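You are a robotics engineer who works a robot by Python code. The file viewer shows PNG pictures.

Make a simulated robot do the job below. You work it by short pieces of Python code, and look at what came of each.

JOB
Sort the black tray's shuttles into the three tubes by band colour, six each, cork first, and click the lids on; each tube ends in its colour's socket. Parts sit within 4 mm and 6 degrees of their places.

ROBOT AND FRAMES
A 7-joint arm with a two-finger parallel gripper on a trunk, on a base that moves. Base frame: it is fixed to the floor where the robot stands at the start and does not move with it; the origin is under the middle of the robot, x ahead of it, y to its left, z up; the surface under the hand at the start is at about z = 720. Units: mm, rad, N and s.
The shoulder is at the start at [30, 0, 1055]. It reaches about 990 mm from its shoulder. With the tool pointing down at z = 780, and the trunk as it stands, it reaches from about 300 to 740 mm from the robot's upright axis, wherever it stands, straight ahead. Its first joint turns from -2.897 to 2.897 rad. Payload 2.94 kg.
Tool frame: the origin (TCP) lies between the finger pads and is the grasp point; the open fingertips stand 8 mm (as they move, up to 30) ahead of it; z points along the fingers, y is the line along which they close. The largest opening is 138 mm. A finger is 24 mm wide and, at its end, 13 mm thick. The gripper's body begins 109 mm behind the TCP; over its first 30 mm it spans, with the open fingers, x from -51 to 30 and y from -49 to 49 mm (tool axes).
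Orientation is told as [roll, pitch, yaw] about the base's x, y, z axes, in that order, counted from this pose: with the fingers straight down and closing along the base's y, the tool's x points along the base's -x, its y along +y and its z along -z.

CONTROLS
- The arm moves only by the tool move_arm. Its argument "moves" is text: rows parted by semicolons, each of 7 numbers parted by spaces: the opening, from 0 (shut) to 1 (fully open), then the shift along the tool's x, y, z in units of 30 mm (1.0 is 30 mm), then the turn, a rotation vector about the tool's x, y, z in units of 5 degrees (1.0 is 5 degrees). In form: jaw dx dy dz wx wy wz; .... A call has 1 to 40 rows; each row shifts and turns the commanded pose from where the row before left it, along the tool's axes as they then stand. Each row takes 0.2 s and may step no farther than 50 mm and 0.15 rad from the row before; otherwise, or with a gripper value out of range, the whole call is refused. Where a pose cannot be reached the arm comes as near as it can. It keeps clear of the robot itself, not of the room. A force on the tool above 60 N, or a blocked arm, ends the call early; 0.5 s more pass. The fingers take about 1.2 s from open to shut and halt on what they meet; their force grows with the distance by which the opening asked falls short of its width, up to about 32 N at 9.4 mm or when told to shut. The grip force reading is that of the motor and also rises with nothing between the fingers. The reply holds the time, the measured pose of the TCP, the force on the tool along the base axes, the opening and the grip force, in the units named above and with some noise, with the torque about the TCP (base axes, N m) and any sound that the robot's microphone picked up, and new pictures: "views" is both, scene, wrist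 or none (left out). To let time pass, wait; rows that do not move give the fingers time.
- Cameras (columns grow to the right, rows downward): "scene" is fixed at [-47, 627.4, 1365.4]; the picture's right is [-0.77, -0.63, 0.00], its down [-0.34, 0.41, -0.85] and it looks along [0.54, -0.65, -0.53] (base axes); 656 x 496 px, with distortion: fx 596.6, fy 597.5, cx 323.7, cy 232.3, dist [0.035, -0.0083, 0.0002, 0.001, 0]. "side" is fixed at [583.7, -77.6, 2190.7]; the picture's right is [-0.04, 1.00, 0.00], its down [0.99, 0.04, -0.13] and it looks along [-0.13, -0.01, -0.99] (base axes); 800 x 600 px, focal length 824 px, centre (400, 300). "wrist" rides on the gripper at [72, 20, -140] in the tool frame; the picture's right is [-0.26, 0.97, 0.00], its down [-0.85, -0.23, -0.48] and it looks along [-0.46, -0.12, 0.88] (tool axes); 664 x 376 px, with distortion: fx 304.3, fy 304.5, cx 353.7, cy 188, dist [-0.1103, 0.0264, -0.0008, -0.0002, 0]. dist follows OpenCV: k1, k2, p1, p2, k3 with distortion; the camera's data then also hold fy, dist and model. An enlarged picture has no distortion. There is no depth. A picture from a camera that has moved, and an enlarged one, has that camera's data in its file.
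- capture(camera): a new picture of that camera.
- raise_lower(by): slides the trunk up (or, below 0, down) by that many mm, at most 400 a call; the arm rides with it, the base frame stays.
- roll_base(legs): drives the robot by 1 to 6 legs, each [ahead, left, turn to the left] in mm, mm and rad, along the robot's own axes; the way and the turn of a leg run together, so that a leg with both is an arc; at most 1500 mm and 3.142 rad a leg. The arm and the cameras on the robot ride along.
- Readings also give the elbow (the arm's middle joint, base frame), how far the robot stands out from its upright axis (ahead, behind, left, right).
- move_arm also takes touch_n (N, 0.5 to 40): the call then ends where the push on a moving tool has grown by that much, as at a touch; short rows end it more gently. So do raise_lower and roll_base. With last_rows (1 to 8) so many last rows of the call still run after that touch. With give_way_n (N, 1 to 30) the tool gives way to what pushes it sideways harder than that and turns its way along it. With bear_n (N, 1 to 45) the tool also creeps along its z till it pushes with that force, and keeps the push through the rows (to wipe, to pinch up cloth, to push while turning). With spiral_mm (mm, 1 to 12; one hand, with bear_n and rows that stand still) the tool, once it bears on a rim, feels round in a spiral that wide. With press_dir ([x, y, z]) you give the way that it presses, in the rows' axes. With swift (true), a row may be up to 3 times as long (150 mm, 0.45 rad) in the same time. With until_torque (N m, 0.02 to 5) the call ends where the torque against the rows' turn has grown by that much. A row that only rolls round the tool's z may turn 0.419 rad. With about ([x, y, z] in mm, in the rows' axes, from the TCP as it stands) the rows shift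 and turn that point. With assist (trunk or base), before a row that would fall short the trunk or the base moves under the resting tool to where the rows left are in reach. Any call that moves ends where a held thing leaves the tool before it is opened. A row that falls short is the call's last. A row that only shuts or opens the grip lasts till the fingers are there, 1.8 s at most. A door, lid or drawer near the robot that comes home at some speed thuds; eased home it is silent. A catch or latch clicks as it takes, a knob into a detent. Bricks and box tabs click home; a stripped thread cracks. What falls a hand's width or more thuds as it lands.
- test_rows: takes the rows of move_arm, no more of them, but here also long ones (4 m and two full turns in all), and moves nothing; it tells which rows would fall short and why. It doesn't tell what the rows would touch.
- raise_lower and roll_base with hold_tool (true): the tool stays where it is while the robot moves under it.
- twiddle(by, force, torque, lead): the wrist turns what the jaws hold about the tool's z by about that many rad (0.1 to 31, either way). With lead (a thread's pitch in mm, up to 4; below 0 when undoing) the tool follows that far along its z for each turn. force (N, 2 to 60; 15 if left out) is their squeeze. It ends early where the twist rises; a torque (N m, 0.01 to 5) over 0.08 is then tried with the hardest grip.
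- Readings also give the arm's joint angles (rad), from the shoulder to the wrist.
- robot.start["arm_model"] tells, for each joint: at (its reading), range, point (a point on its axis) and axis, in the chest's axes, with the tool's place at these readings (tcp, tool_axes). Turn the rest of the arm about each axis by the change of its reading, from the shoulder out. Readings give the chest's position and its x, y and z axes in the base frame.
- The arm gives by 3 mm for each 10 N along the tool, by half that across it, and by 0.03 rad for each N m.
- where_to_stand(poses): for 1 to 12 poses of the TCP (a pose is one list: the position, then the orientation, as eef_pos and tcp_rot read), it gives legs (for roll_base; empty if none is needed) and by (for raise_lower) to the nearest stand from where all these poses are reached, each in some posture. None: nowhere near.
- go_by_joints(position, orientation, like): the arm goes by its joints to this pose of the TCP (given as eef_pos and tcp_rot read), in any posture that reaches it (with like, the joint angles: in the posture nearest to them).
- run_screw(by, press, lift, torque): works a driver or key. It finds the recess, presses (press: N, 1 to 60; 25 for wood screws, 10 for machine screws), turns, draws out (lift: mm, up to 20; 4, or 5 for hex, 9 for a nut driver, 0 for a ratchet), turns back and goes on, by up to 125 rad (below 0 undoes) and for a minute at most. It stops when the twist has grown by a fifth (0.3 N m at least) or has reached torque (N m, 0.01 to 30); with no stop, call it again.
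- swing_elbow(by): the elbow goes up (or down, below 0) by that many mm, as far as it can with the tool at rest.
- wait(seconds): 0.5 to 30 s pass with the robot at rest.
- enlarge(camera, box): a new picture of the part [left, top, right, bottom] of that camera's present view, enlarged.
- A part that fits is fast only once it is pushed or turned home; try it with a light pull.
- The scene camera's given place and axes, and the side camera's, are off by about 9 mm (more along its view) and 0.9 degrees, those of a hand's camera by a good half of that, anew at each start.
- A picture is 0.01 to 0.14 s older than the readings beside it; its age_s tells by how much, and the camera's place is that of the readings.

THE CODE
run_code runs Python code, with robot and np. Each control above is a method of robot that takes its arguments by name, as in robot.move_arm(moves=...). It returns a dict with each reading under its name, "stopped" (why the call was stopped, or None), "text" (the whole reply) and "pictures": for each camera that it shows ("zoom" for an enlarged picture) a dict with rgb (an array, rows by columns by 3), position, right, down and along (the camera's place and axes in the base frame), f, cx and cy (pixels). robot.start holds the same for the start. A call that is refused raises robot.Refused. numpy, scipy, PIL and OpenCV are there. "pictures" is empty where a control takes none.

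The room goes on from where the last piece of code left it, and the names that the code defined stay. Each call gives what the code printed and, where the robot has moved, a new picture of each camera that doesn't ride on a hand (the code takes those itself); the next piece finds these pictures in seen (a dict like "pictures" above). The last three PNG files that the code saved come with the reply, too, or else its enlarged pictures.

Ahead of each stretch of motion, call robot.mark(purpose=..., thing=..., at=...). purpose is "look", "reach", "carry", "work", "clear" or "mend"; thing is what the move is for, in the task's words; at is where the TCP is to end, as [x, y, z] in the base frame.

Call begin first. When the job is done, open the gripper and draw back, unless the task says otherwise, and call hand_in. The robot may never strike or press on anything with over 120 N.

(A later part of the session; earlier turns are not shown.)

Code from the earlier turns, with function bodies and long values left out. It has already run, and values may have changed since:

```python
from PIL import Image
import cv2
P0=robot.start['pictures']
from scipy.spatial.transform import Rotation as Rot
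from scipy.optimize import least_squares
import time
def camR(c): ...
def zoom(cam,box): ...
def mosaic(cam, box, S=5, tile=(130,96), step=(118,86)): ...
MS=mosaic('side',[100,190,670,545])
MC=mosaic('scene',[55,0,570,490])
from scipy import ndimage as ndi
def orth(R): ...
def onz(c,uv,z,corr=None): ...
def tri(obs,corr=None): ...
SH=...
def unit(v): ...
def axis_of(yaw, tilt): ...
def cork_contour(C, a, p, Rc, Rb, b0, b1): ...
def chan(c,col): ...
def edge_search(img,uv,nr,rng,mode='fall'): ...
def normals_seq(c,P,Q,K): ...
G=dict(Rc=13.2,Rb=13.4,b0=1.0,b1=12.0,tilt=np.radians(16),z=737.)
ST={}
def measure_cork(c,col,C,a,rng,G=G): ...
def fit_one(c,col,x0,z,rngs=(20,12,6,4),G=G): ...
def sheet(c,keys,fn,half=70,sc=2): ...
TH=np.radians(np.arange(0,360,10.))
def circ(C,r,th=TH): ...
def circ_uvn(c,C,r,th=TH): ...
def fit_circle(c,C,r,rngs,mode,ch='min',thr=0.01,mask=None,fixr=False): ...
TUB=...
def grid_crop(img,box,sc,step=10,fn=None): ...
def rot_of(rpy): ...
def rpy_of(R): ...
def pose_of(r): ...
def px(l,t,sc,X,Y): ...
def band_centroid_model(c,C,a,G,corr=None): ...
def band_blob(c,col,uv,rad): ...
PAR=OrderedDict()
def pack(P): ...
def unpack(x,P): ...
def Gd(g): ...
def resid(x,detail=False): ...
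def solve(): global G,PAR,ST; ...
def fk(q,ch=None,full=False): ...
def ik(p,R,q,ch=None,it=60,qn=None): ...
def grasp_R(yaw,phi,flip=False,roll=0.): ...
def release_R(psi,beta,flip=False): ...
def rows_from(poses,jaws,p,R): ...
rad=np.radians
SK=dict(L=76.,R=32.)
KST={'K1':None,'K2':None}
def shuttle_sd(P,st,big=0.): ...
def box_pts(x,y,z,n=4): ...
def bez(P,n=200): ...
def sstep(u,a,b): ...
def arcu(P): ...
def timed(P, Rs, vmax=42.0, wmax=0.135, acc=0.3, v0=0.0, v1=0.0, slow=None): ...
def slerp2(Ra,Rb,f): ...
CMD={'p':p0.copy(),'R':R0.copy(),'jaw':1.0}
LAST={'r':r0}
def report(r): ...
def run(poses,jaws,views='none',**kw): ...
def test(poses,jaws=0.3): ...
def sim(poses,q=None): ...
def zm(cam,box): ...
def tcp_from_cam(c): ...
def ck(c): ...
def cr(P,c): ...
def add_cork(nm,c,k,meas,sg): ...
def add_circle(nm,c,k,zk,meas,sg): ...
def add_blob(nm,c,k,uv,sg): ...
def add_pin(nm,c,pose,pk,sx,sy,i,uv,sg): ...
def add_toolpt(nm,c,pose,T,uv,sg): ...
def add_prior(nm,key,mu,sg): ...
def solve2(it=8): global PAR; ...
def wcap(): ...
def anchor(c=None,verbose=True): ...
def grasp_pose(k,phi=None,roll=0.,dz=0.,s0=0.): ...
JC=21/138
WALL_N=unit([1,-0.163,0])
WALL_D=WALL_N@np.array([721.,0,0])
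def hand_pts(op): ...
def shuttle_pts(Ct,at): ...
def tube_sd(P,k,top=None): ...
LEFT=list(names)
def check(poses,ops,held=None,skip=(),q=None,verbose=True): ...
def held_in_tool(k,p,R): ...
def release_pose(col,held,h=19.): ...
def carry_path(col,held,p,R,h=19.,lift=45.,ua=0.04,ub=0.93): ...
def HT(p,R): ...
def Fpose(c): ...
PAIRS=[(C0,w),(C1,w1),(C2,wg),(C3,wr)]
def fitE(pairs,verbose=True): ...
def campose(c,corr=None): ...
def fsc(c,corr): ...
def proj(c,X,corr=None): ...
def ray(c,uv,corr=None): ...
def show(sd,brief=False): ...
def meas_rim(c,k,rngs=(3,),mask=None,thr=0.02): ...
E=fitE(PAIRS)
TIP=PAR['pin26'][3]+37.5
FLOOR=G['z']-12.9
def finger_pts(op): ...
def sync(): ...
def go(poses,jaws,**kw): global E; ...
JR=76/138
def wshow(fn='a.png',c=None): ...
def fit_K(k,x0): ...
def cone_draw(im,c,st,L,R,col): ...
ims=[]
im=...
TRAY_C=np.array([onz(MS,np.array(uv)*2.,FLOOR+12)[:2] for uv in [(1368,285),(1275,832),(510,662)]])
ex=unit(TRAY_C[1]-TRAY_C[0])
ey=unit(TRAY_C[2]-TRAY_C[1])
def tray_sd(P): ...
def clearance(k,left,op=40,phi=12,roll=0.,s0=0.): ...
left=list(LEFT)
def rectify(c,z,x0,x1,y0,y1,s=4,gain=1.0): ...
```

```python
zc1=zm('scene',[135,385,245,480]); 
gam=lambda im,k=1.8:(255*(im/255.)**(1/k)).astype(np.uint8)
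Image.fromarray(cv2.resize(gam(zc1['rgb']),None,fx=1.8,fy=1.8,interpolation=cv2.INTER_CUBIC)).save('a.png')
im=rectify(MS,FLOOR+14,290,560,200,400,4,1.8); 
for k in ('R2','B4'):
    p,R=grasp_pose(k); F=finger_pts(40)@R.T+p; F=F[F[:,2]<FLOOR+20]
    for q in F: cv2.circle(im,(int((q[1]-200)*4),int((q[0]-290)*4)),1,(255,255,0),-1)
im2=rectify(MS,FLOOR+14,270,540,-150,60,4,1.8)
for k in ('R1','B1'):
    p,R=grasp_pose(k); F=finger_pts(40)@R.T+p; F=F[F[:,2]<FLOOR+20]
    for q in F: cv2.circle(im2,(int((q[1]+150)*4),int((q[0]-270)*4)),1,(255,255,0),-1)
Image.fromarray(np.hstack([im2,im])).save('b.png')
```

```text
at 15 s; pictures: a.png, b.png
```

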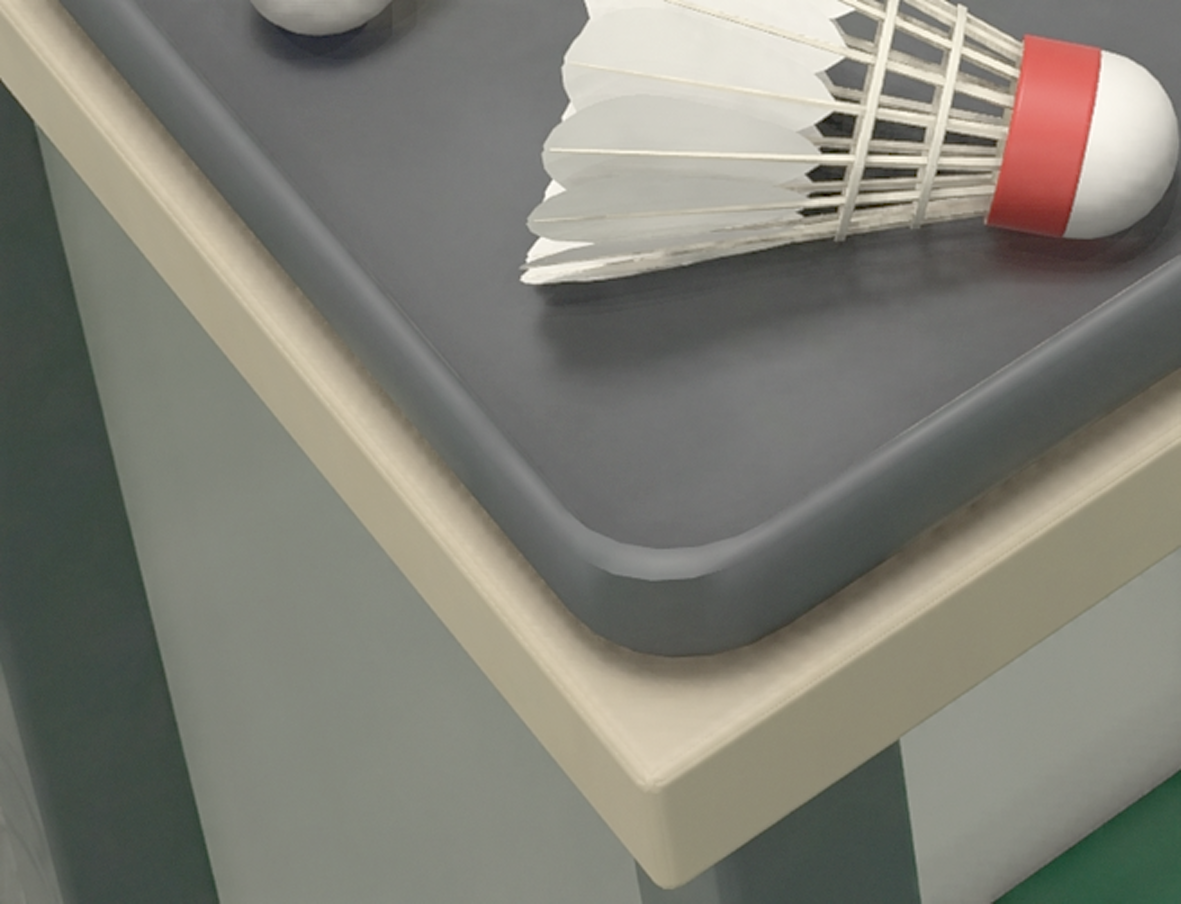

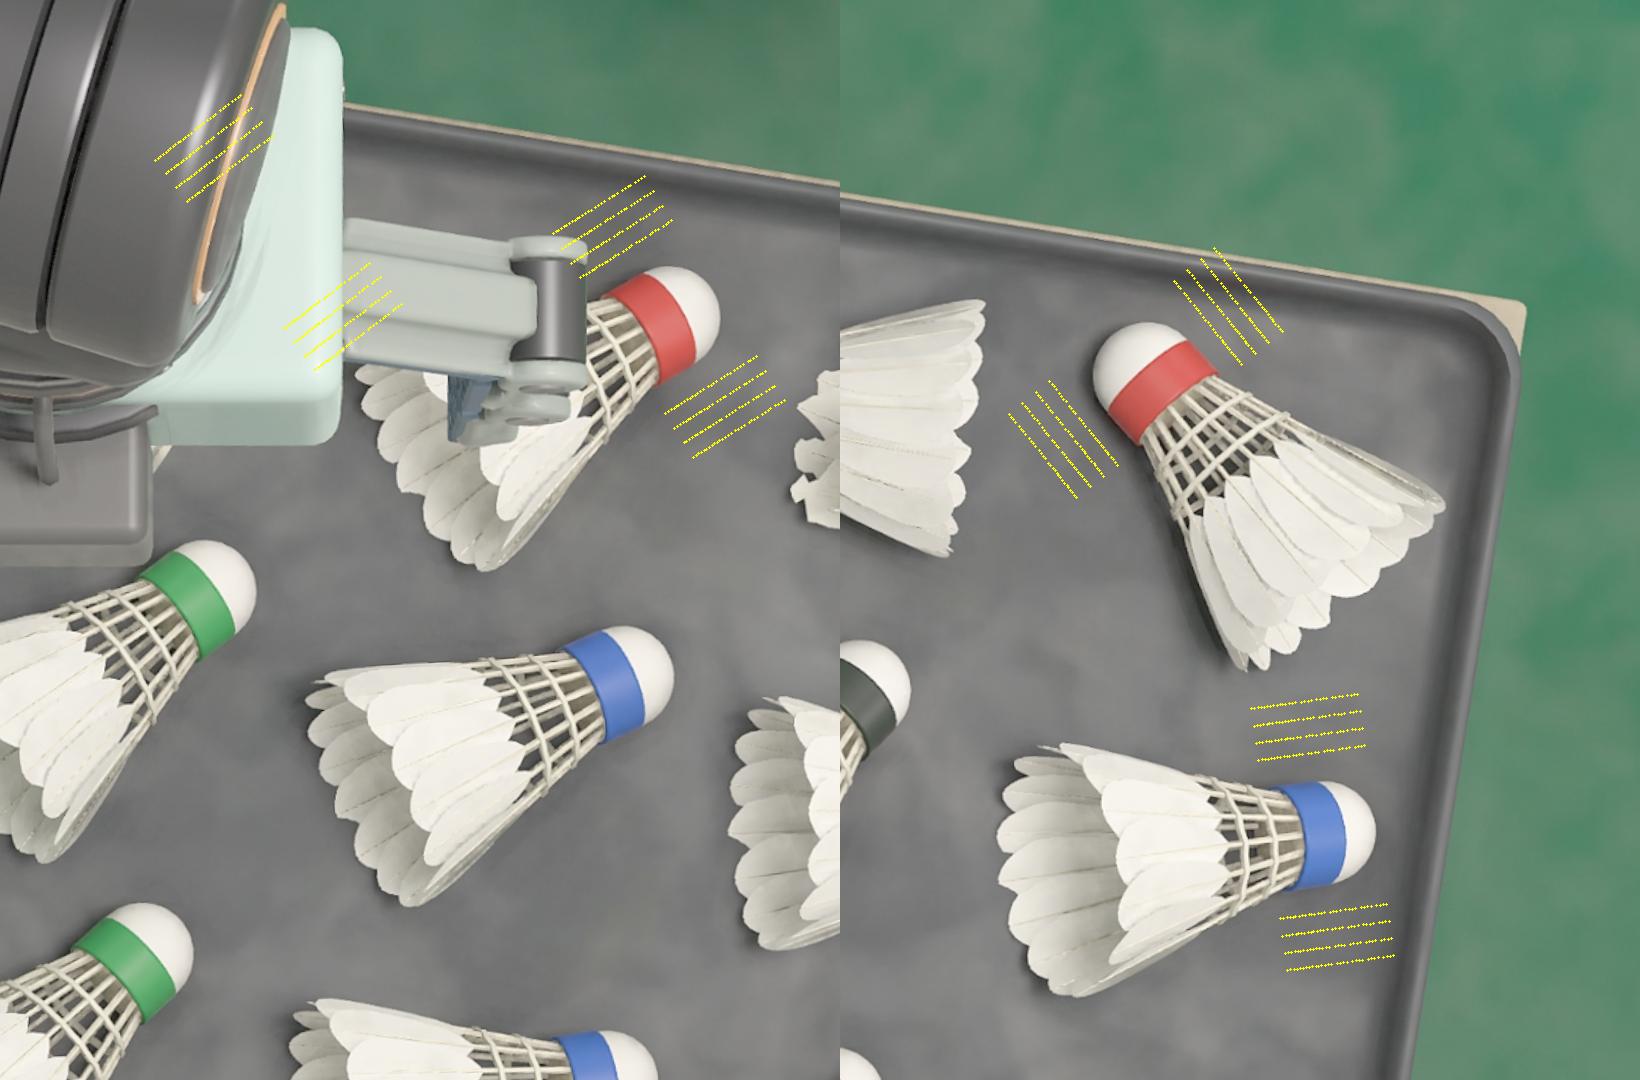

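```python
# outer edge of the tray rim in the side view (wood/dark or dark/green boundary)
RIMZ=740.
def edge_line(c,A,B,n,z,mode,rng=14,ch='lum',N=25):
    P=np.c_[np.linspace(A,B,N),np.full(N,z)]; uv=proj(c,P); nr=unit(proj(c,P+np.r_[n,0])-uv)
    m,g,ok=edge_search(chan(c,ch),uv,nr,rng,mode); X=onz(c,m[ok],z)[:,:2]
    d=unit(np.array(B)-np.array(A)); t=(X-A)@d; o=(X-A)@n; cf=np.polyfit(t,o,1)
    for _ in range(3):
        e=o-np.polyval(cf,t); k=np.abs(e)<max(0.3,2*np.median(np.abs(e))); cf=np.polyfit(t[k],o[k],1)
    L=np.linalg.norm(np.array(B)-np.array(A)); return np.array(A)+n*cf[1],np.array(B)+n*np.polyval(cf,L),np.std(e[k])
nA=unit([-0.988,0.157]); nB=unit([0.157,0.988])
a=edge_line(MS,np.array([311.,20]),np.array([359.,330]),nA,RIMZ,'rise'); print('near',a)
b=edge_line(MS,np.array([400.,368]),np.array([740.,314]),nB,RIMZ,'rise',ch='greenl'); print('+y',b)
for zt in (738,740,742):
    print(zt,'scene inner edges',edge_line(MC,np.array([352.,250]),np.array([364.,330]),nA,zt,'fall',rng=12)[:2],edge_line(MC,np.array([400.,363]),np.array([470.,352]),nB,zt,'fall',rng=12)[:2])
X,e=tri([(MS,np.array((1380,277))*2.),(MC,np.array((360,1170))*2.)]); print('table corner',X,e)
im=rectify(MS,RIMZ,335,425,250,385,10,2.0); im2=rectify(MC,RIMZ,335,425,250,385,10,2.0)
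Image.fromarray(np.vstack([im[:600],im2[:600]])).save('a.png')
```

```text
near (array([309.97,  20.16]), array([358.61, 330.06]), np.float64(0.03416572267411517))
+y (array([400.09, 368.54]), array([740.02, 314.13]), np.float64(0.02714767115666121))
738 scene inner edges (array([353.03, 249.84]), array([365.36, 329.78])) (array([400.22, 364.36]), array([470.27, 353.67]))
740 scene inner edges (array([351.53, 250.08]), array([363.91, 330.01])) (array([400.39, 365.45]), array([470.35, 354.22]))
742 scene inner edges (array([350.11, 250.3 ]), array([362.41, 330.25])) (array([400.42, 365.62]), array([470.44, 354.75]))
table corner [361.42 377.77 718.  ] [1.5821343992088437, 1.5821343992090153]
at 15 s; pictures: a.png
```

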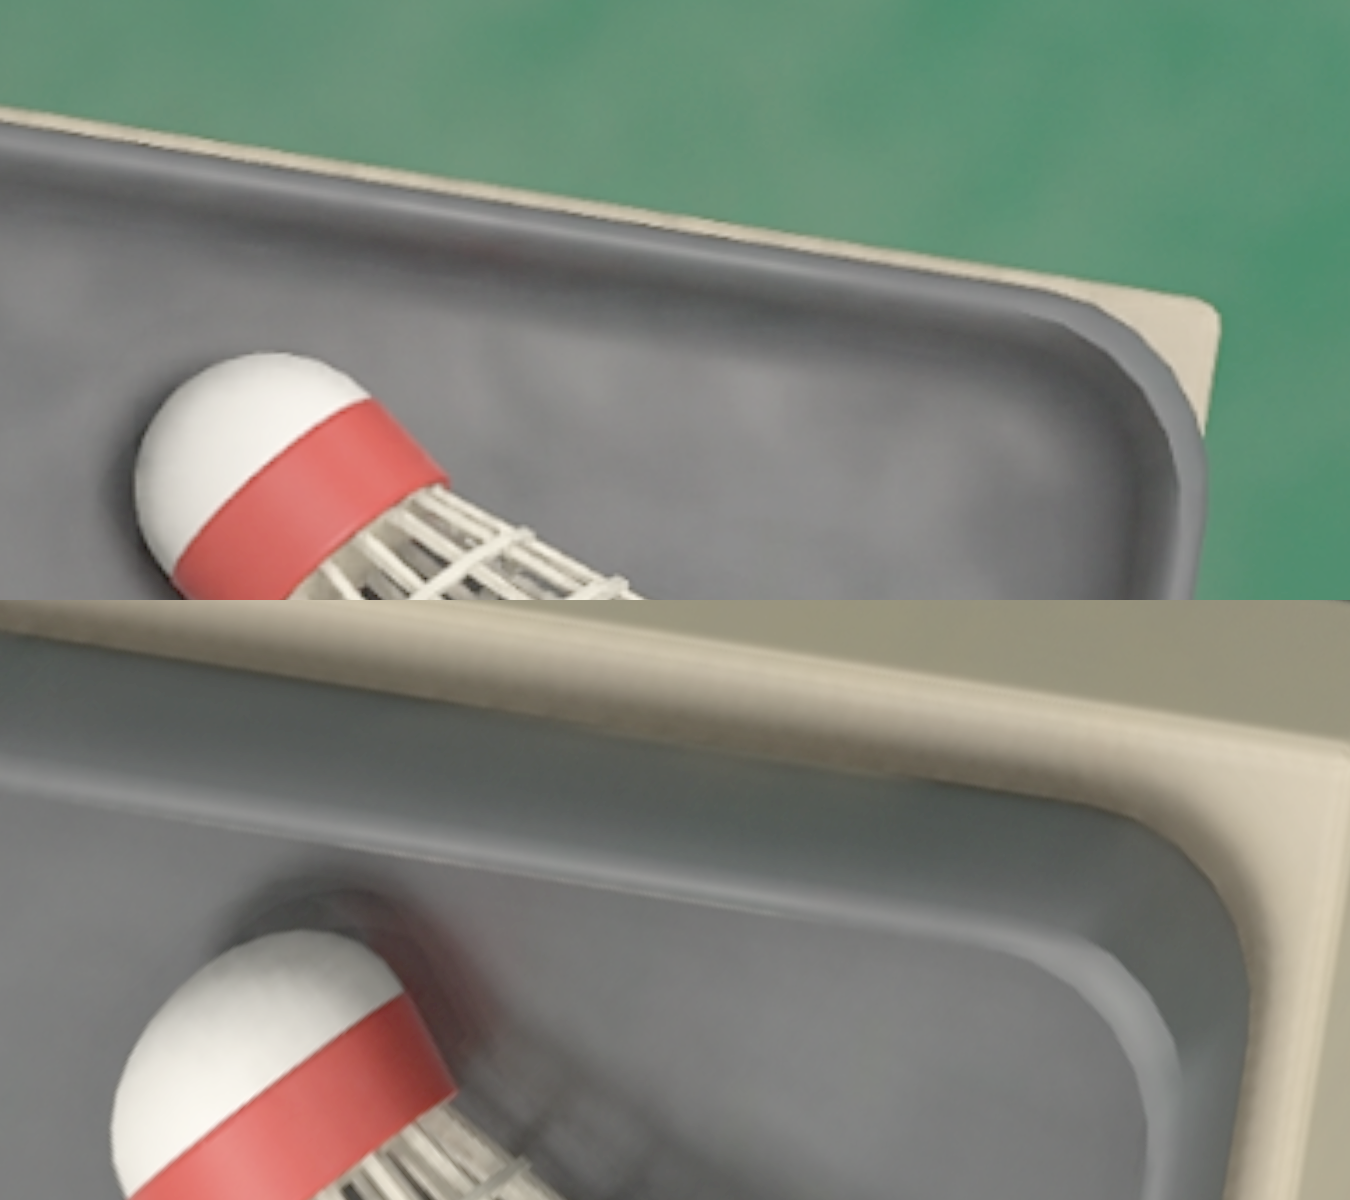

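```python
RA=np.array([309.97,20.16]); RB=np.array([400.09,368.54])
def tray_sd(P):
    out=[]
    for A,n in ((RA,nA),(RB,nB)):
        d=(P[:,:2]-A)@n; a=np.abs(d+3.3)-3.3; b=P[:,2]-RIMZ
        out.append(np.where((a<0)&(b<0),np.maximum(a,b),np.hypot(np.maximum(a,0),np.maximum(b,0))))
    return np.minimum(*out)
def finger_pts(op):
    h=op/2; L=[]; th=np.radians(np.arange(0,360,30.))
    for sg in (1,-1):
        L.append(box_pts((-12,12),(sg*h,sg*(h+13)),(TIP-30,TIP),3.2))
        for zz,yy in ((TIP-37.5,h+13.4),(TIP-77.3,h+14.4)):
            for x in (-13,-6,0,6,13): L.append(np.stack([0*th+x,sg*(yy+9.8*np.cos(th)),zz+9.8*np.sin(th)],1))
        L.append(box_pts((-12,12),(sg*h,sg*(h+14)),(TIP-72,TIP-40),6)); L.append(box_pts((-6,6),(sg*(h+21),sg*(h+21)),(TIP-72,TIP-40),6))
    return np.vstack(L)
def gpose(k,g):
    phi,roll,d0,s0,lat,op=g
    R=grasp_R(ST[k][2],rad(phi),roll=rad(roll))
    return np.r_[ST[k][:2],G['z']]-axis_of(ST[k][2],G['tilt'])*s0-R[:,2]*(TIP-d0)+R[:,1]*lat,R
_FC={}
def geval(k,g,left):
    p,R=gpose(k,g); op=g[5]
    if op not in _FC: _FC[op]=finger_pts(op)
    F0=_FC[op]@R.T+p; F=np.vstack([F0,F0[::2]+[0,0,14],F0[1::2]+[0,0,28]])
    d={j:shuttle_sd(F,ST[j]).min() for j in left if j!=k and np.linalg.norm(ST[j][:2]-ST[k][:2])<150}
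    d.update({j:shuttle_sd(F,KST[j]).min() for j in KST if np.linalg.norm(KST[j][:2]-ST[k][:2])<150}); d['tray']=tray_sd(F0).min()
    d['floor']=F0[:,2].min()-FLOOR; d['gap']=op/2-13-abs(g[4])
    # descent is vertical: a rolled finger must pass the cork
    d['own']=shuttle_sd(F,ST[k]).min()
    return d
def gscore(k,g,left):
    d=geval(k,g,left); pen=0
    for j,v in d.items():
        want={'floor':2.2,'gap':5,'own':4.5,'tray':3.5,'K1':6,'K2':6}.get(j,5); pen+=max(0,want-v)**2*(3 if j=='floor' else 1)
    pen+=0.02*(g[0]-12)**2+0.012*g[1]**2+0.45*max(0,8-g[2])**2+0.3*g[3]**2+0.15*g[4]**2+0.01*(g[5]-40)**2
    return pen,d
def gopt(k,left,g0=None,fixroll=None):
    g=np.array([12,0,8,0,0,40.]) if g0 is None else np.array(g0,float)
    if fixroll is not None: g[1]=fixroll
    lo=[10,-12,3,-2,-3,34]; hi=[24,12,8.5,1.5,3,42]; best,d=gscore(k,g,left)
    for sc in (2,1,0.5):
        st=np.array([2,2 if fixroll is None else 0,0.7,0.5,0.6,1])*sc; st[5]=max(1,st[5])
        for it in range(15):
            imp=False
            moves=[np.eye(6)[i]*s for i in range(6) for s in (1,-1)]+[np.array([0,s,-1,0,0,0]) for s in (1,-1)]+[np.array([1,0,-1,0,0,0])]
            for mv in moves:
                if not (mv*st).any(): continue
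                g2=np.clip(g+mv*st,lo,hi); s2,d2=gscore(k,g2,left)
                if s2<best-1e-3: g,best,d,imp=g2,s2,d2,True
            if not imp: break
    return g,best,d
ORDER=['R3','R4','R1','G3','R6','B2','R2','B4','B3','B1','B5','B6','G1','G2','G4','G5','G6']
left=list(LEFT); GR={}
t0=time.time()
for k in ORDER:
    g,s,d=gopt(k,left); GR[k]=g; left.remove(k)
    print(k,g,round(s,1),{j:round(float(v),1) for j,v in d.items() if v<9})
print(time.time()-t0)
```

```text
R3 [12.  0.  8.  0.  0. 40.] 0.0 {'K2': 7.5, 'floor': 2.6, 'gap': 7.0, 'own': 7.0}
R4 [10.    6.    5.9   1.25  0.6  36.  ] 4.0 {'K2': 5.3, 'floor': 2.1, 'gap': 4.4, 'own': 4.4}
R1 [10.   -3.    7.65  1.5   1.2  37.  ] 2.6 {'K1': 8.8, 'tray': 2.6, 'floor': 2.1, 'gap': 4.3, 'own': 4.3}
G3 [12.  0.  8.  0.  0. 40.] 0.0 {'floor': 2.6, 'gap': 7.0, 'own': 7.0}
R6 [11.   0.   7.3  1.5  0.3 42. ] 1.9 {'G5': 4.0, 'floor': 3.8, 'gap': 7.7, 'own': 7.7}
B2 [12.  0.  8.  0.  0. 40.] 0.0 {'K1': 7.2, 'floor': 2.6, 'gap': 7.0, 'own': 7.0}
R2 [10.    5.    6.25  0.    0.   40.  ] 34.8 {'tray': -2.2, 'floor': 1.9, 'gap': 7.0, 'own': 7.0}
B4 [11.   0.   8.   0.  -0.3 38. ] 0.1 {'tray': 3.4, 'floor': 2.8, 'gap': 5.7, 'own': 5.7}
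B3 [12.  0.  8.  0.  0. 40.] 0.0 {'floor': 2.6, 'gap': 7.0, 'own': 7.0}
B1 [13.    8.    4.15  1.25 -0.6  41.  ] 9.5 {'tray': 2.3, 'floor': 2.1, 'gap': 6.9, 'own': 6.7}
B5 [12.  0.  8.  0.  0. 40.] 0.0 {'floor': 2.6, 'gap': 7.0, 'own': 7.0}
B6 [12.  0.  8.  0.  0. 40.] 0.0 {'floor': 2.6, 'gap': 7.0, 'own': 7.0}
G1 [12.  0.  8.  0.  0. 40.] 0.0 {'floor': 2.6, 'gap': 7.0, 'own': 7.0}
G2 [12.  0.  8.  0.  0. 40.] 0.0 {'floor': 2.6, 'gap': 7.0, 'own': 7.0}
G4 [12.  0.  8.  0.  0. 40.] 0.0 {'floor': 2.6, 'gap': 7.0, 'own': 7.0}
G5 [12.  0.  8.  0.  0. 39.] 0.0 {'G6': 4.9, 'floor': 2.6, 'gap': 6.5, 'own': 6.5}
G6 [12.  0.  8.  0.  0. 40.] 0.0 {'floor': 2.6, 'gap': 7.0, 'own': 7.0}
6.483373165130615
at 15 s; pictures: none, as the robot has not moved
```

```python
def local_err(p,R):
    W=0.25; e=np.zeros(3)
    for C,c in PAIRS:
        A=E@C; F=Fpose(c); d2=np.sum((F[:3,3]-p)**2)/170**2+(Rot.from_matrix(F[:3,:3]@R.T).magnitude()/0.7)**2
        wt=np.exp(-d2); W+=wt; e+=wt*(F[:3,3]-A[:3,3])
    return e/W
def reach_path(p,R,pg,Rg,rise=45.,drop=72.,top=None,ua=0.05,ub=0.95,fin=18.):
    hd=unit(np.r_[(pg-p)[:2],0]); D=np.linalg.norm((pg-p)[:2]); a=pg+[0,0,drop]
    top=p[2]+rise+20 if top is None else top
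    Pb=bez([p,p+[0,0,rise],np.r_[(p+hd*min(60,D*0.2))[:2],top],np.r_[(pg+(p-pg)*0.25)[:2],top-15],a+[0,0,120],a])
    u=arcu(Pb); P=np.vstack([Pb,np.linspace(a,pg,25)[1:]]); f=np.r_[sstep(u,ua,ub)*0.6+0.4*np.clip((u-ua)/(ub-ua),0,1),np.ones(24)]
    s=arcu(P)*np.linalg.norm(np.diff(P,axis=0),axis=1).sum(); rem=s[-1]-s
    slow=np.sqrt((fin/46)**2+2*0.22*np.maximum(rem-drop*0.7,0)/46)
    return timed(P,slerp2(R,Rg,f),vmax=46,wmax=0.14,acc=0.25,slow=slow)
def ops_to(poses,o0,o1,start=3):
    return [o0 if i<start else o1 for i in range(len(poses))]
def check(poses,ops,held=None,skip=(),q=None,verbose=True):
    if np.isscalar(ops): ops=[ops]*len(poses)
    Q=sim(poses,q); out={'tube':[], 'wall':[], 'sh':[], 'floor':[], 'held_sh':[],'tray':[]}
    prev=(CMD['p'],CMD['R']) if q is None else poses[0]
    for (p,R),op,qq in zip(poses,ops,Q):
        H=hand_pts(op); sub=[(p,R),((p+prev[0])/2,slerp2(prev[1],R,0.5).as_matrix())]; prev=(p,R)
        X=np.vstack([H@Rr.T+pp for pp,Rr in sub]); S=np.vstack([shuttle_pts(*held)@Rr.T+pp for pp,Rr in sub]) if held is not None else X[:1]
        pts=fk(qq[:7],full=True)[2]; A=np.vstack([np.linspace(pts[3],pts[5],8),np.linspace(pts[5],p-R[:,2]*200,3)])
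        out['tube'].append(min(min(tube_sd(np.vstack([X,S]),k,PAR['tz'][0]+PROUD[k]).min(),tube_sd(A,k,PAR['tz'][0]+PROUD[k]).min()-62) for k in TUB))
        out['wall'].append(min((WALL_D-np.vstack([X,S])@WALL_N).min(),(WALL_D-A@WALL_N).min()-55))
        oth=[ST[j] for j in LEFT if j not in skip]+list(KST.values())
        Xl=X[X[:,2]<830]; Sl=S[S[:,2]<830]
        out['sh'].append(min([shuttle_sd(Xl,s).min() for s in oth]) if len(Xl) else 99)
        out['held_sh'].append(min([shuttle_sd(Sl,s).min() for s in oth]) if len(Sl) and held is not None else 99)
        out['floor'].append(X[:,2].min()-FLOOR); out['tray'].append(tray_sd(X).min())
    res={k:(round(float(min(v)),1),int(np.argmin(v))) for k,v in out.items()}
    if verbose: print('n',len(poses),res,'ikerr',Q[:,7].max().round(1),'min j6',Q[:,5].min().round(2),'end',Q[-1,:7])
    return res,Q,out
def hand_pts(op):
    L=[finger_pts(op),box_pts((-30,30),(-50,50),(-175,-108),10),box_pts((-52,-30),(-20,20),(-160,-108),10),box_pts((60,100),(3,45),(-175,-130),8),box_pts((30,60),(0,25),(-170,-150),8)]
    h=op/2
    for sg in (1,-1):
        for t in np.linspace(0,1,6): yc=(h+14)*(1-t)+30*t; L.append(box_pts((-12,12),(sg*(yc-10),sg*(yc+10)),(-55-55*t,-55-55*t),8))
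    return np.vstack(L)
PROUD={'red':4.,'blue':0.,'green':0.}
def pick(k,close=True,execute=True,**kw):
    g=GR[k]; pg,Rg=gpose(k,g); le=local_err(pg,Rg); print(k,'target',pg,'local err',le)
    poses=reach_path(CMD['p'],CMD['R'],pg-le,Rg,**kw); ops=ops_to(poses,CMD['jaw']*138,g[5],start=4)
    res,Q,out=check(poses,ops); t=test(poses); print(t)
    if not execute: return poses,out
    assert t=='every row is in reach'
    robot.mark(purpose='reach',thing=SH[k][0]+' shuttle',at=pg.round().tolist())
    jaws=[o/138 for o in ops]
    if close: poses=poses+[poses[-1]]*2; jaws=jaws+[jaws[-1],JC]
    r=go(poses,jaws); print('  to target',LAST['F'][:3,3]-pg); return r
poses,out=pick('R3',execute=False); print(np.array(out['tube']).round(),np.array(out['sh']).round())
r=pick('R3'); wshow()
```

```text
R3 target [474.55 108.18 758.58] local err [ 0.17  0.07 -0.05]
n 22 {'tube': (4.6, 0), 'wall': (113.6, 0), 'sh': (6.6, 20), 'floor': (2.6, 21), 'held_sh': (99.0, 0), 'tray': (102.3, 21)} ikerr 0.0 min j6 0.52 end [-0.09  0.67  0.03  1.97  0.39  0.52  1.3 ]
every row is in reach
[  5.  10.  23.  39.  44.  43.  38.  37.  55.  85. 125. 168. 211. 227. 239. 246. 242. 238. 234. 231. 227. 226.] [99. 99. 99. 99. 99. 99. 99. 99. 99. 99. 99. 99. 99. 99. 99. 99. 38. 20. 12.  7.  7.  7.]
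R3 target [474.55 108.18 758.58] local err [ 0.17  0.07 -0.05]
n 22 {'tube': (4.6, 0), 'wall': (113.6, 0), 'sh': (6.6, 20), 'floor': (2.6, 21), 'held_sh': (99.0, 0), 'tray': (102.3, 21)} ikerr 0.0 min j6 0.52 end [-0.09  0.67  0.03  1.97  0.39  0.52  1.3 ]
every row is in reach
t 20.0 stop None pos [475.5 109.8 759.1] err [1.13 1.69 0.47] rot err deg [-0.19 -0.06  0.01] w 26.1 gf 12.3 F [-0.7, -0.1, -0.6] q [-0.155, 0.675, -0.045, 1.962, 0.471, 0.536, 1.241] chest [0.6, 0.0, 1054.8] base [-5.7, -1.2, 0.001]
   >> mean force: [0.0, 0.2, 0.07]
   >> joints allow a turn about the tool's z of: [2.269, -5.585]
  F-pose [475.98 108.26 758.46] off [ 1.61  0.15 -0.16] deg [-0.09 -0.25  0.17]
  to target [ 1.44  0.08 -0.11]
at 20 s; pictures: scene, side, a.png
```

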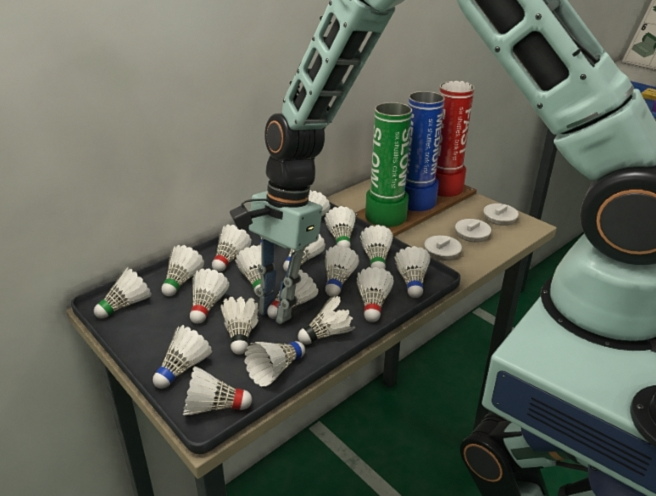

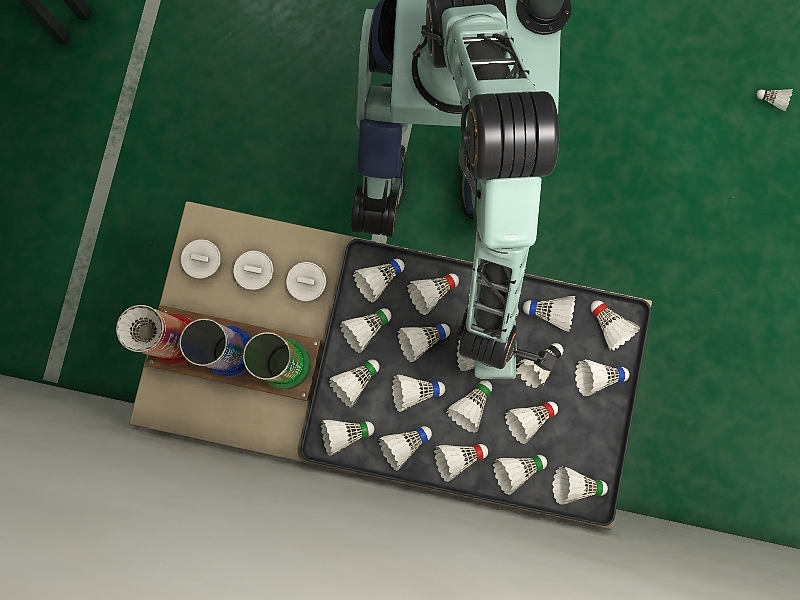

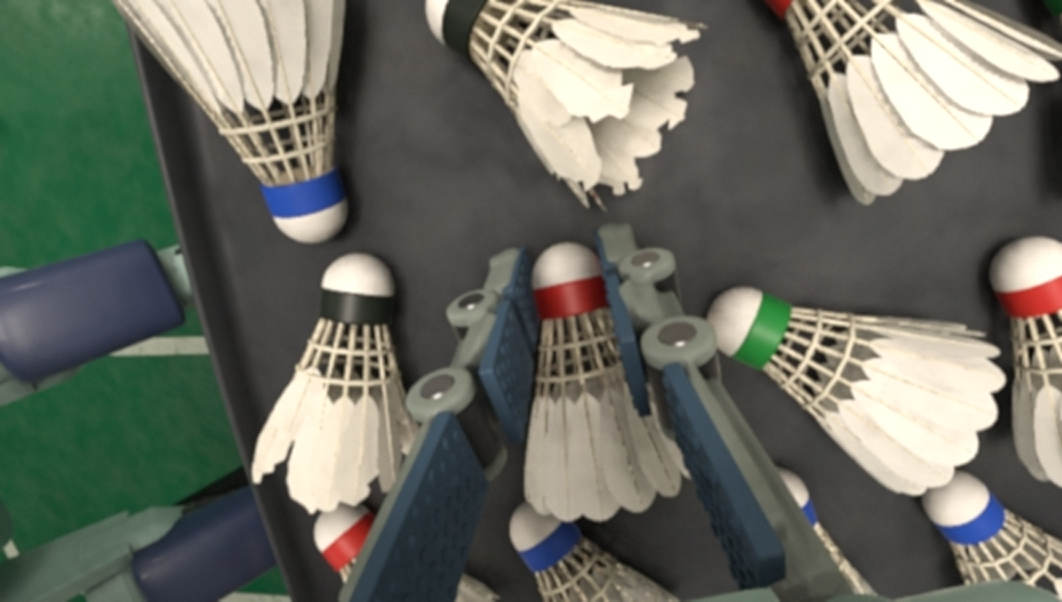

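```python
def place(k,h=19.,back=2.,execute=True,release=True,dxy=(0,0),held=None,**kw):
    col=SH[k][0]; F=LAST['F']
    if held is None: held=held_in_tool(k,F[:3,3],F[:3,:3])
    pr,Rr=release_pose(col,held,h); pr=pr-unit(Rr[:,2]*[1,1,0])*back+np.r_[dxy,0]; le=local_err(pr,Rr); print(k,'held',held,'target',pr,'local err',le)
    poses=carry_to(pr-le,Rr,CMD['p'],CMD['R'],**kw)
    res,Q,out=check(poses,26,held,skip=[k]); t=test(poses); print(t)
    if not execute: return poses,out
    assert t=='every row is in reach'
    robot.mark(purpose='carry',thing='%s shuttle into the %s tube'%(col,col),at=pr.round().tolist())
    jaws=[JC]*len(poses)
    if release: poses=poses+[poses[-1]]*2; jaws=jaws+[JC,JR]
    r=go(poses,jaws); print('  to target',LAST['F'][:3,3]-pr)
    if release and k in LEFT: LEFT.remove(k)
    return r
def carry_to(pr,Rr,p,R,lift=45.,ua=0.04,ub=0.93,top=None,up=150.,ldir=(0,0,1)):
    hd=unit(np.r_[(p-pr)[:2],0]); D=np.linalg.norm((p-pr)[:2]); ld=unit(ldir); a=p+ld*lift
    top=pr[2]+75 if top is None else top
    Pb=bez([a,a+ld*up,np.r_[(p+(pr-p)*0.25)[:2],top],np.r_[(pr+hd*min(60,D*0.2))[:2],top+10],pr+[0,0,45],pr])
    u=arcu(Pb); P=np.vstack([np.linspace(p,a,15)[:-1],Pb]); f=np.r_[np.zeros(14),sstep(u,ua,ub)*0.6+0.4*np.clip((u-ua)/(ub-ua),0,1)]
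    return timed(P,slerp2(R,Rr,f),vmax=46,wmax=0.14,acc=0.25)
def look_tube(col):
    uv=proj(dict(P0['side'],cam='side'),np.r_[PAR[col],985]); zs=zm('side',[uv[0]-60,uv[1]-45,uv[0]+60,uv[1]+45])
    c=LAST['c']; a=cv2.resize(c['rgb'][60:340,220:500],(600,600),interpolation=cv2.INTER_CUBIC)
    Image.fromarray(np.hstack([zs['rgb'],a])).save('a.png'); return zs
r=place('R3',h=22.5); zs=look_tube('red')
```

```text
R3 held (array([ 0.04, -0.  , 18.6 ]), array([0.9 , 0.  , 0.43])) target [ 475.37 -435.3   998.1 ] local err [-0.4  -0.76  0.53]
n 20 {'tube': (3.7, 19), 'wall': (132.5, 19), 'sh': (6.6, 1), 'floor': (5.4, 0), 'held_sh': (14.0, 1), 'tray': (110.0, 0)} ikerr 0.0 min j6 0.54 end [ 0.49  0.42 -0.01  2.06 -1.95  0.73  2.46]
every row is in reach
t 25.1 stop None pos [ 478.4 -434.5  997.1] err [ 2.63  0.05 -0.47] rot err deg [ 0.03  0.01 -0.19] w 76.1 gf 0.0 F [-0.4, 0.1, -0.2] q [-0.101, 0.531, -0.717, 2.051, -1.927, 0.459, 2.637] chest [0.6, 0.0, 1054.3] base [-5.7, -1.2, 0.001]
   >> mean force: [-0.03, 0.24, -0.3]
   >> joints allow a turn about the tool's z of: [0.349, -6.283]
   >> heard: thud
  F-pose [ 475.98 -432.97  997.09] off [ 0.22  1.58 -0.48] deg [ 0.08  0.06 -0.14]
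  to target [ 0.61  2.34 -1.01]
at 25 s; pictures: scene, side, a.png
```

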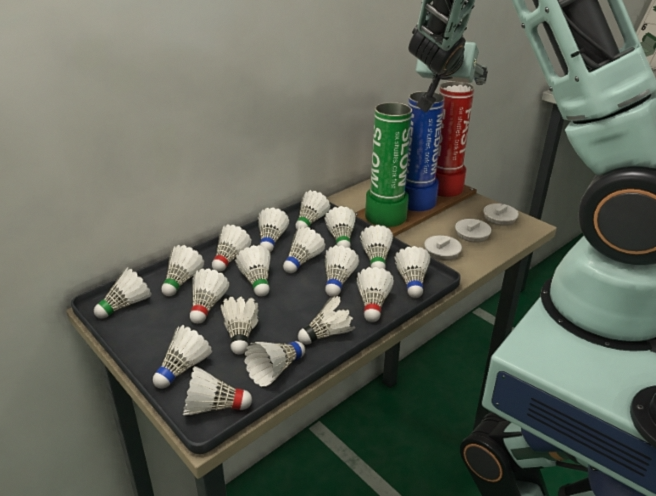

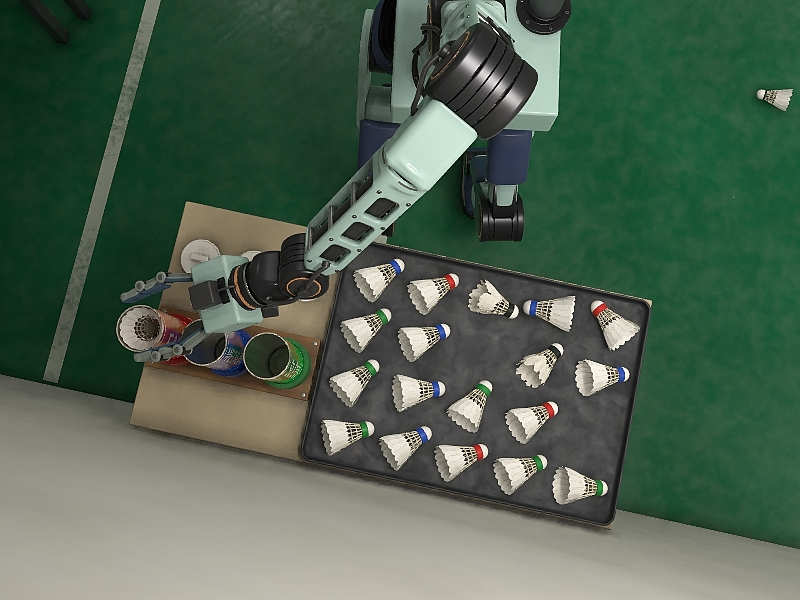

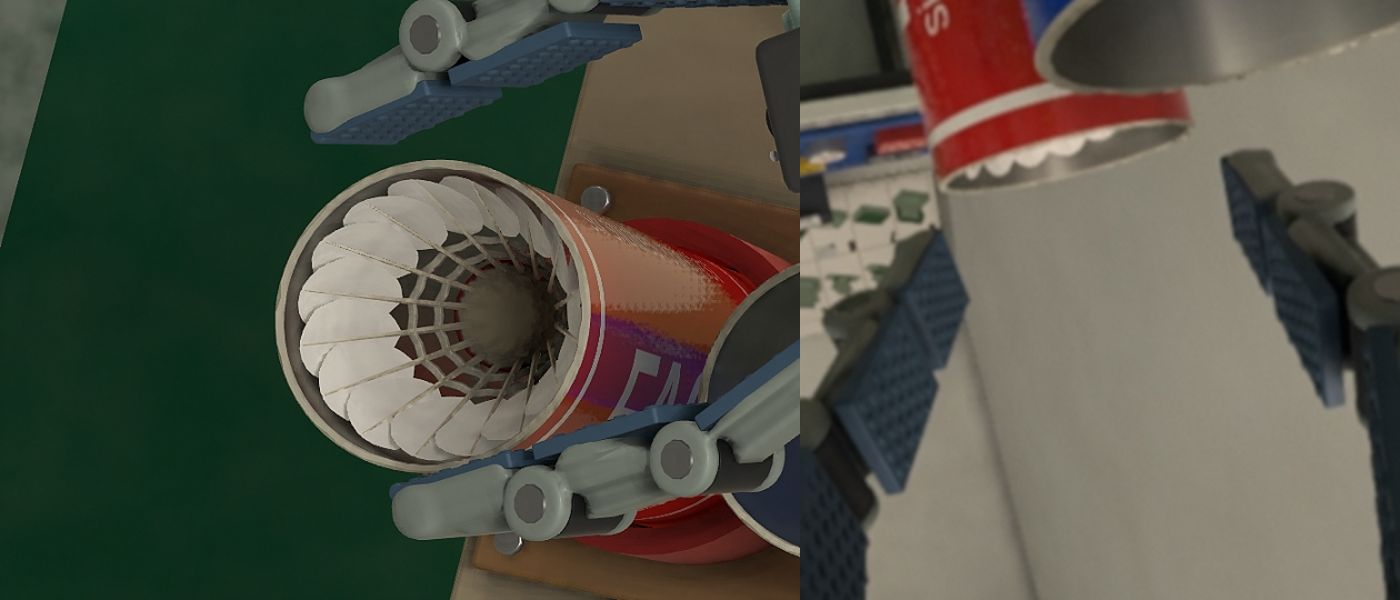

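```python
PROUD['red']=0.
def cork_in_wrist(c,k,st=None):
    st=ST[k] if st is None else st
    x,m,nr,ok,e=fit_one(c,SH[k][0],st,G['z'],rngs=(7,4,3)); return x,ok.sum(),e
def hover(k,dz=62.,**kw):
    g=GR[k]; pg,Rg=gpose(k,g); le=local_err(pg,Rg); print(k,'target',pg,'local err',le)
    poses=reach_path(CMD['p'],CMD['R'],pg-le+[0,0,dz],Rg,drop=14.,fin=46,**kw); ops=ops_to(poses,CMD['jaw']*138,g[5],start=4)
    res,Q,out=check(poses,ops); t=test(poses); print(t); assert t=='every row is in reach'
    robot.mark(purpose='reach',thing=SH[k][0]+' shuttle',at=pg.round().tolist())
    r=go(poses,[o/138 for o in ops]); x,n,e=cork_in_wrist(LAST['c'],k)
    print('  cork seen',x[:2]-ST[k][:2],np.degrees(x[2]-ST[k][2]).round(1),n,round(e,2),'hand off',LAST['F'][:3,3]-pg-[0,0,dz]); return r
def descend(k,close=True,shift=(0,0,0),**kw):
    g=GR[k]; pg,Rg=gpose(k,g); pg=pg+shift; F=LAST['F']; le=F[:3,3]-CMD['p']; le[2]=0.5*le[2]+0.5*local_err(pg,Rg)[2]
    t=pg-le; P=bez([CMD['p'],t+[0,0,45],t+[0,0,30],t]); u=arcu(P)
    poses=timed(P,slerp2(CMD['R'],Rg,sstep(u,0,0.4)),vmax=18,acc=0.4); jaws=[g[5]/138]*len(poses)
    check(poses,g[5])
    if close: poses=poses+[poses[-1]]*2; jaws=jaws+[jaws[-1],JC]
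    r=go(poses,jaws,**kw); print('  to target',LAST['F'][:3,3]-pg); return r
r=hover('R4'); wshow()
```

```text
R4 target [569.17 195.16 760.91] local err [ 0.21 -0.09 -0.04]
n 21 {'tube': (7.7, 0), 'wall': (76.4, 17), 'sh': (26.2, 20), 'floor': (64.2, 20), 'held_sh': (99.0, 0), 'tray': (121.4, 20)} ikerr 0.0 min j6 0.72 end [-0.27  0.88  0.01  1.29  0.16  1.11  1.29]
every row is in reach
t 29.6 stop None pos [569.3 196.  824.4] err [0.34 0.75 1.45] rot err deg [-0.04  0.15 -0.19] w 36.0 gf 0.0 F [0.1, 0.5, 0.0] q [-0.29, 0.885, -0.021, 1.276, 0.183, 1.127, 1.279] chest [0.7, 0.0, 1054.3] base [-5.7, -1.2, 0.001]
   >> joints allow a turn about the tool's z of: [2.094, -4.887]
  F-pose [570.44 196.62 823.65] off [1.49 1.37 0.7 ] deg [ 0.19  0.18 -0.2 ]
  cork seen [0.87 0.6 ] -0.7 33 0.42 hand off [1.27 1.46 0.74]
at 30 s; pictures: scene, side, a.png
```

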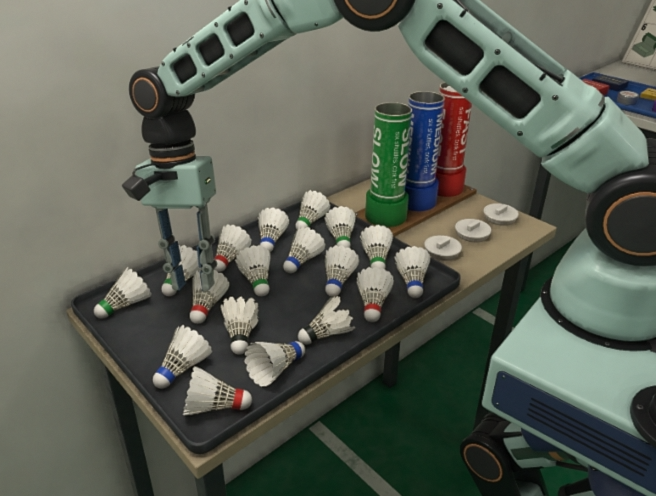

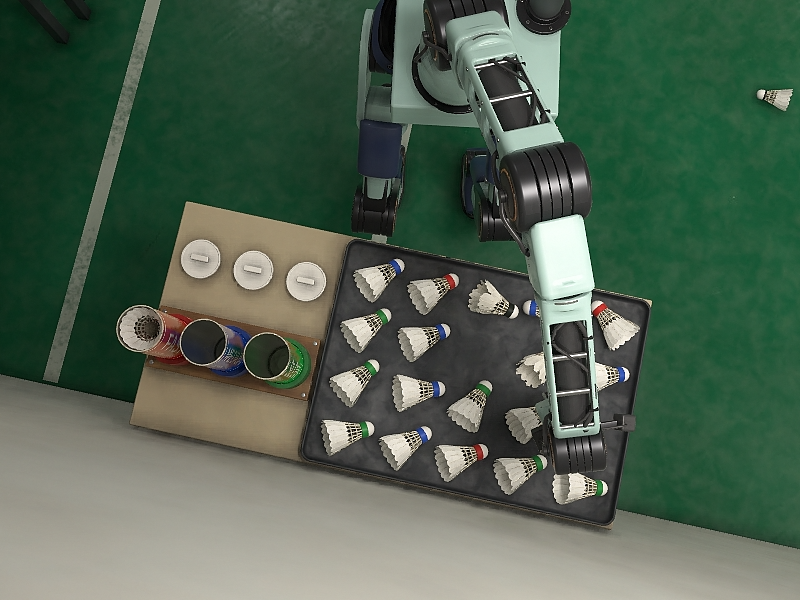

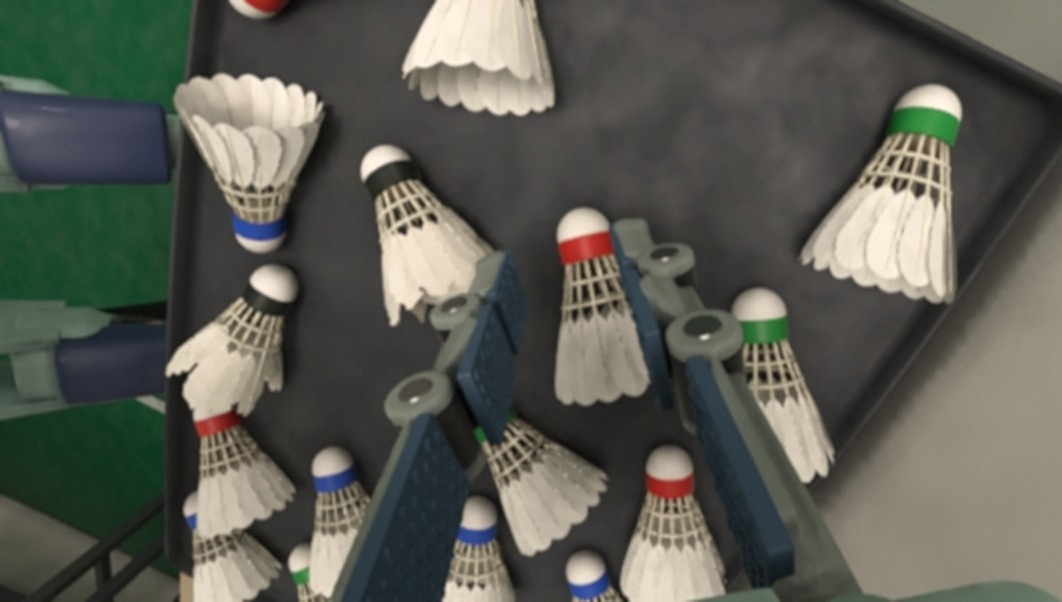

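```python
def moved_check(ks=None):
    # compare the present side view with the start for shuttles still lying
    now=robot.capture(camera='side')['pictures']['side']; a=now['rgb'].astype(float).mean(2); b=P0['side']['rgb'].astype(float).mean(2); c=dict(P0['side'],cam='side'); out={}
    for k in (list(KST)+LEFT if ks is None else ks):
        st=KST[k] if k in KST else ST[k]; u=proj(c,np.r_[st[:2],G['z']]-axis_of(st[2],G['tilt'])*35).round().astype(int)
        A=a[u[1]-22:u[1]+22,u[0]-22:u[0]+22].astype(np.float32); B=b[u[1]-28:u[1]+28,u[0]-28:u[0]+28].astype(np.float32)
        m=cv2.matchTemplate(B,A,cv2.TM_CCOEFF_NORMED); iy,ix=np.unravel_index(m.argmax(),m.shape)
        if m[6,6]<0.95: out[k]=(round(float(m[6,6]),2),6-int(ix),6-int(iy))
    print('changed or hidden:',out)
def held_ok(r): return 24.0<r['gripper_width']<28 and r['finger_force']>7 and r['stopped'] is None
x,n,e=cork_in_wrist(LAST['c'],'R4'); ST['R4'][:2]=x[:2]
r=descend('R4'); cg=LAST['c']; wshow('b.png')
if held_ok(r):
    r=place('R4',h=19.5); zs=look_tube('red'); moved_check()
```

```text
n 6 {'tube': (327.2, 5), 'wall': (76.2, 0), 'sh': (3.1, 4), 'floor': (1.9, 5), 'held_sh': (99.0, 0), 'tray': (107.8, 5)} ikerr 0.0 min j6 1.01 end [-0.28  0.98 -0.    1.29  0.18  1.01  1.26]
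t 31.6 stop None pos [569.5 195.4 761. ] err [0.67 0.83 0.38] rot err deg [-0.01  0.1  -0.19] w 26.1 gf 13.4 F [0.9, 0.9, 0.3] q [-0.286, 0.984, -0.017, 1.283, 0.192, 1.023, 1.258] chest [0.6, 0.0, 1054.3] base [-5.7, -1.2, 0.001]
   >> mean force: [-0.26, 0.33, -0.14]
   >> joints allow a turn about the tool's z of: [2.094, -4.887]
  F-pose [569.22 194.83 761.37] off [0.39 0.25 0.75] deg [ 0.16  0.1  -0.13]
  to target [-0.81 -0.94  0.46]
R4 held (array([ 1.45,  0.  , 21.74]), array([ 0.91, -0.  ,  0.41])) target [ 474.59 -432.89  997.16] local err [-0.23 -0.39  0.37]
n 22 {'tube': (6.1, 21), 'wall': (76.4, 2), 'sh': (9.9, 0), 'floor': (5.3, 0), 'held_sh': (23.4, 0), 'tray': (111.5, 0)} ikerr 0.0 min j6 0.76 end [ 0.48  0.43 -0.01  2.08 -2.    0.77  2.51]
every row is in reach
t 37.1 stop None pos [ 476.3 -431.7  996.9] err [1.48 0.8  0.11] rot err deg [ 0.14 -0.   -0.03] w 76.2 gf 0.1 F [0.1, -0.2, -0.1] q [-0.129, 0.546, -0.742, 2.07, -1.984, 0.48, 2.716] chest [0.6, 0.0, 1054.3] base [-5.7, -1.2, 0.001]
   >> mean force: [0.02, 0.1, -0.16]
   >> joints allow a turn about the tool's z of: [0.349, -6.283]
  F-pose [ 475.49 -431.87  996.89] off [0.68 0.63 0.09] deg [0.25 0.13 0.07]
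  to target [ 0.9   1.02 -0.28]
changed or hidden: {'K2': (0.95, 0, 0), 'B1': (-0.16, -6, -6), 'R1': (0.54, 0, 0), 'R2': (0.95, 0, 0), 'G1': (0.95, 0, 0), 'B3': (0.95, 0, 0), 'B4': (0.94, 0, 0), 'G3': (0.94, 0, 0), 'B6': (0.95, 0, 0), 'R6': (0.95, 0, 0), 'G5': (0.95, 0, 0), 'G6': (0.93, 0, 0)}
at 37 s; pictures: scene, side, b.png, a.png
```

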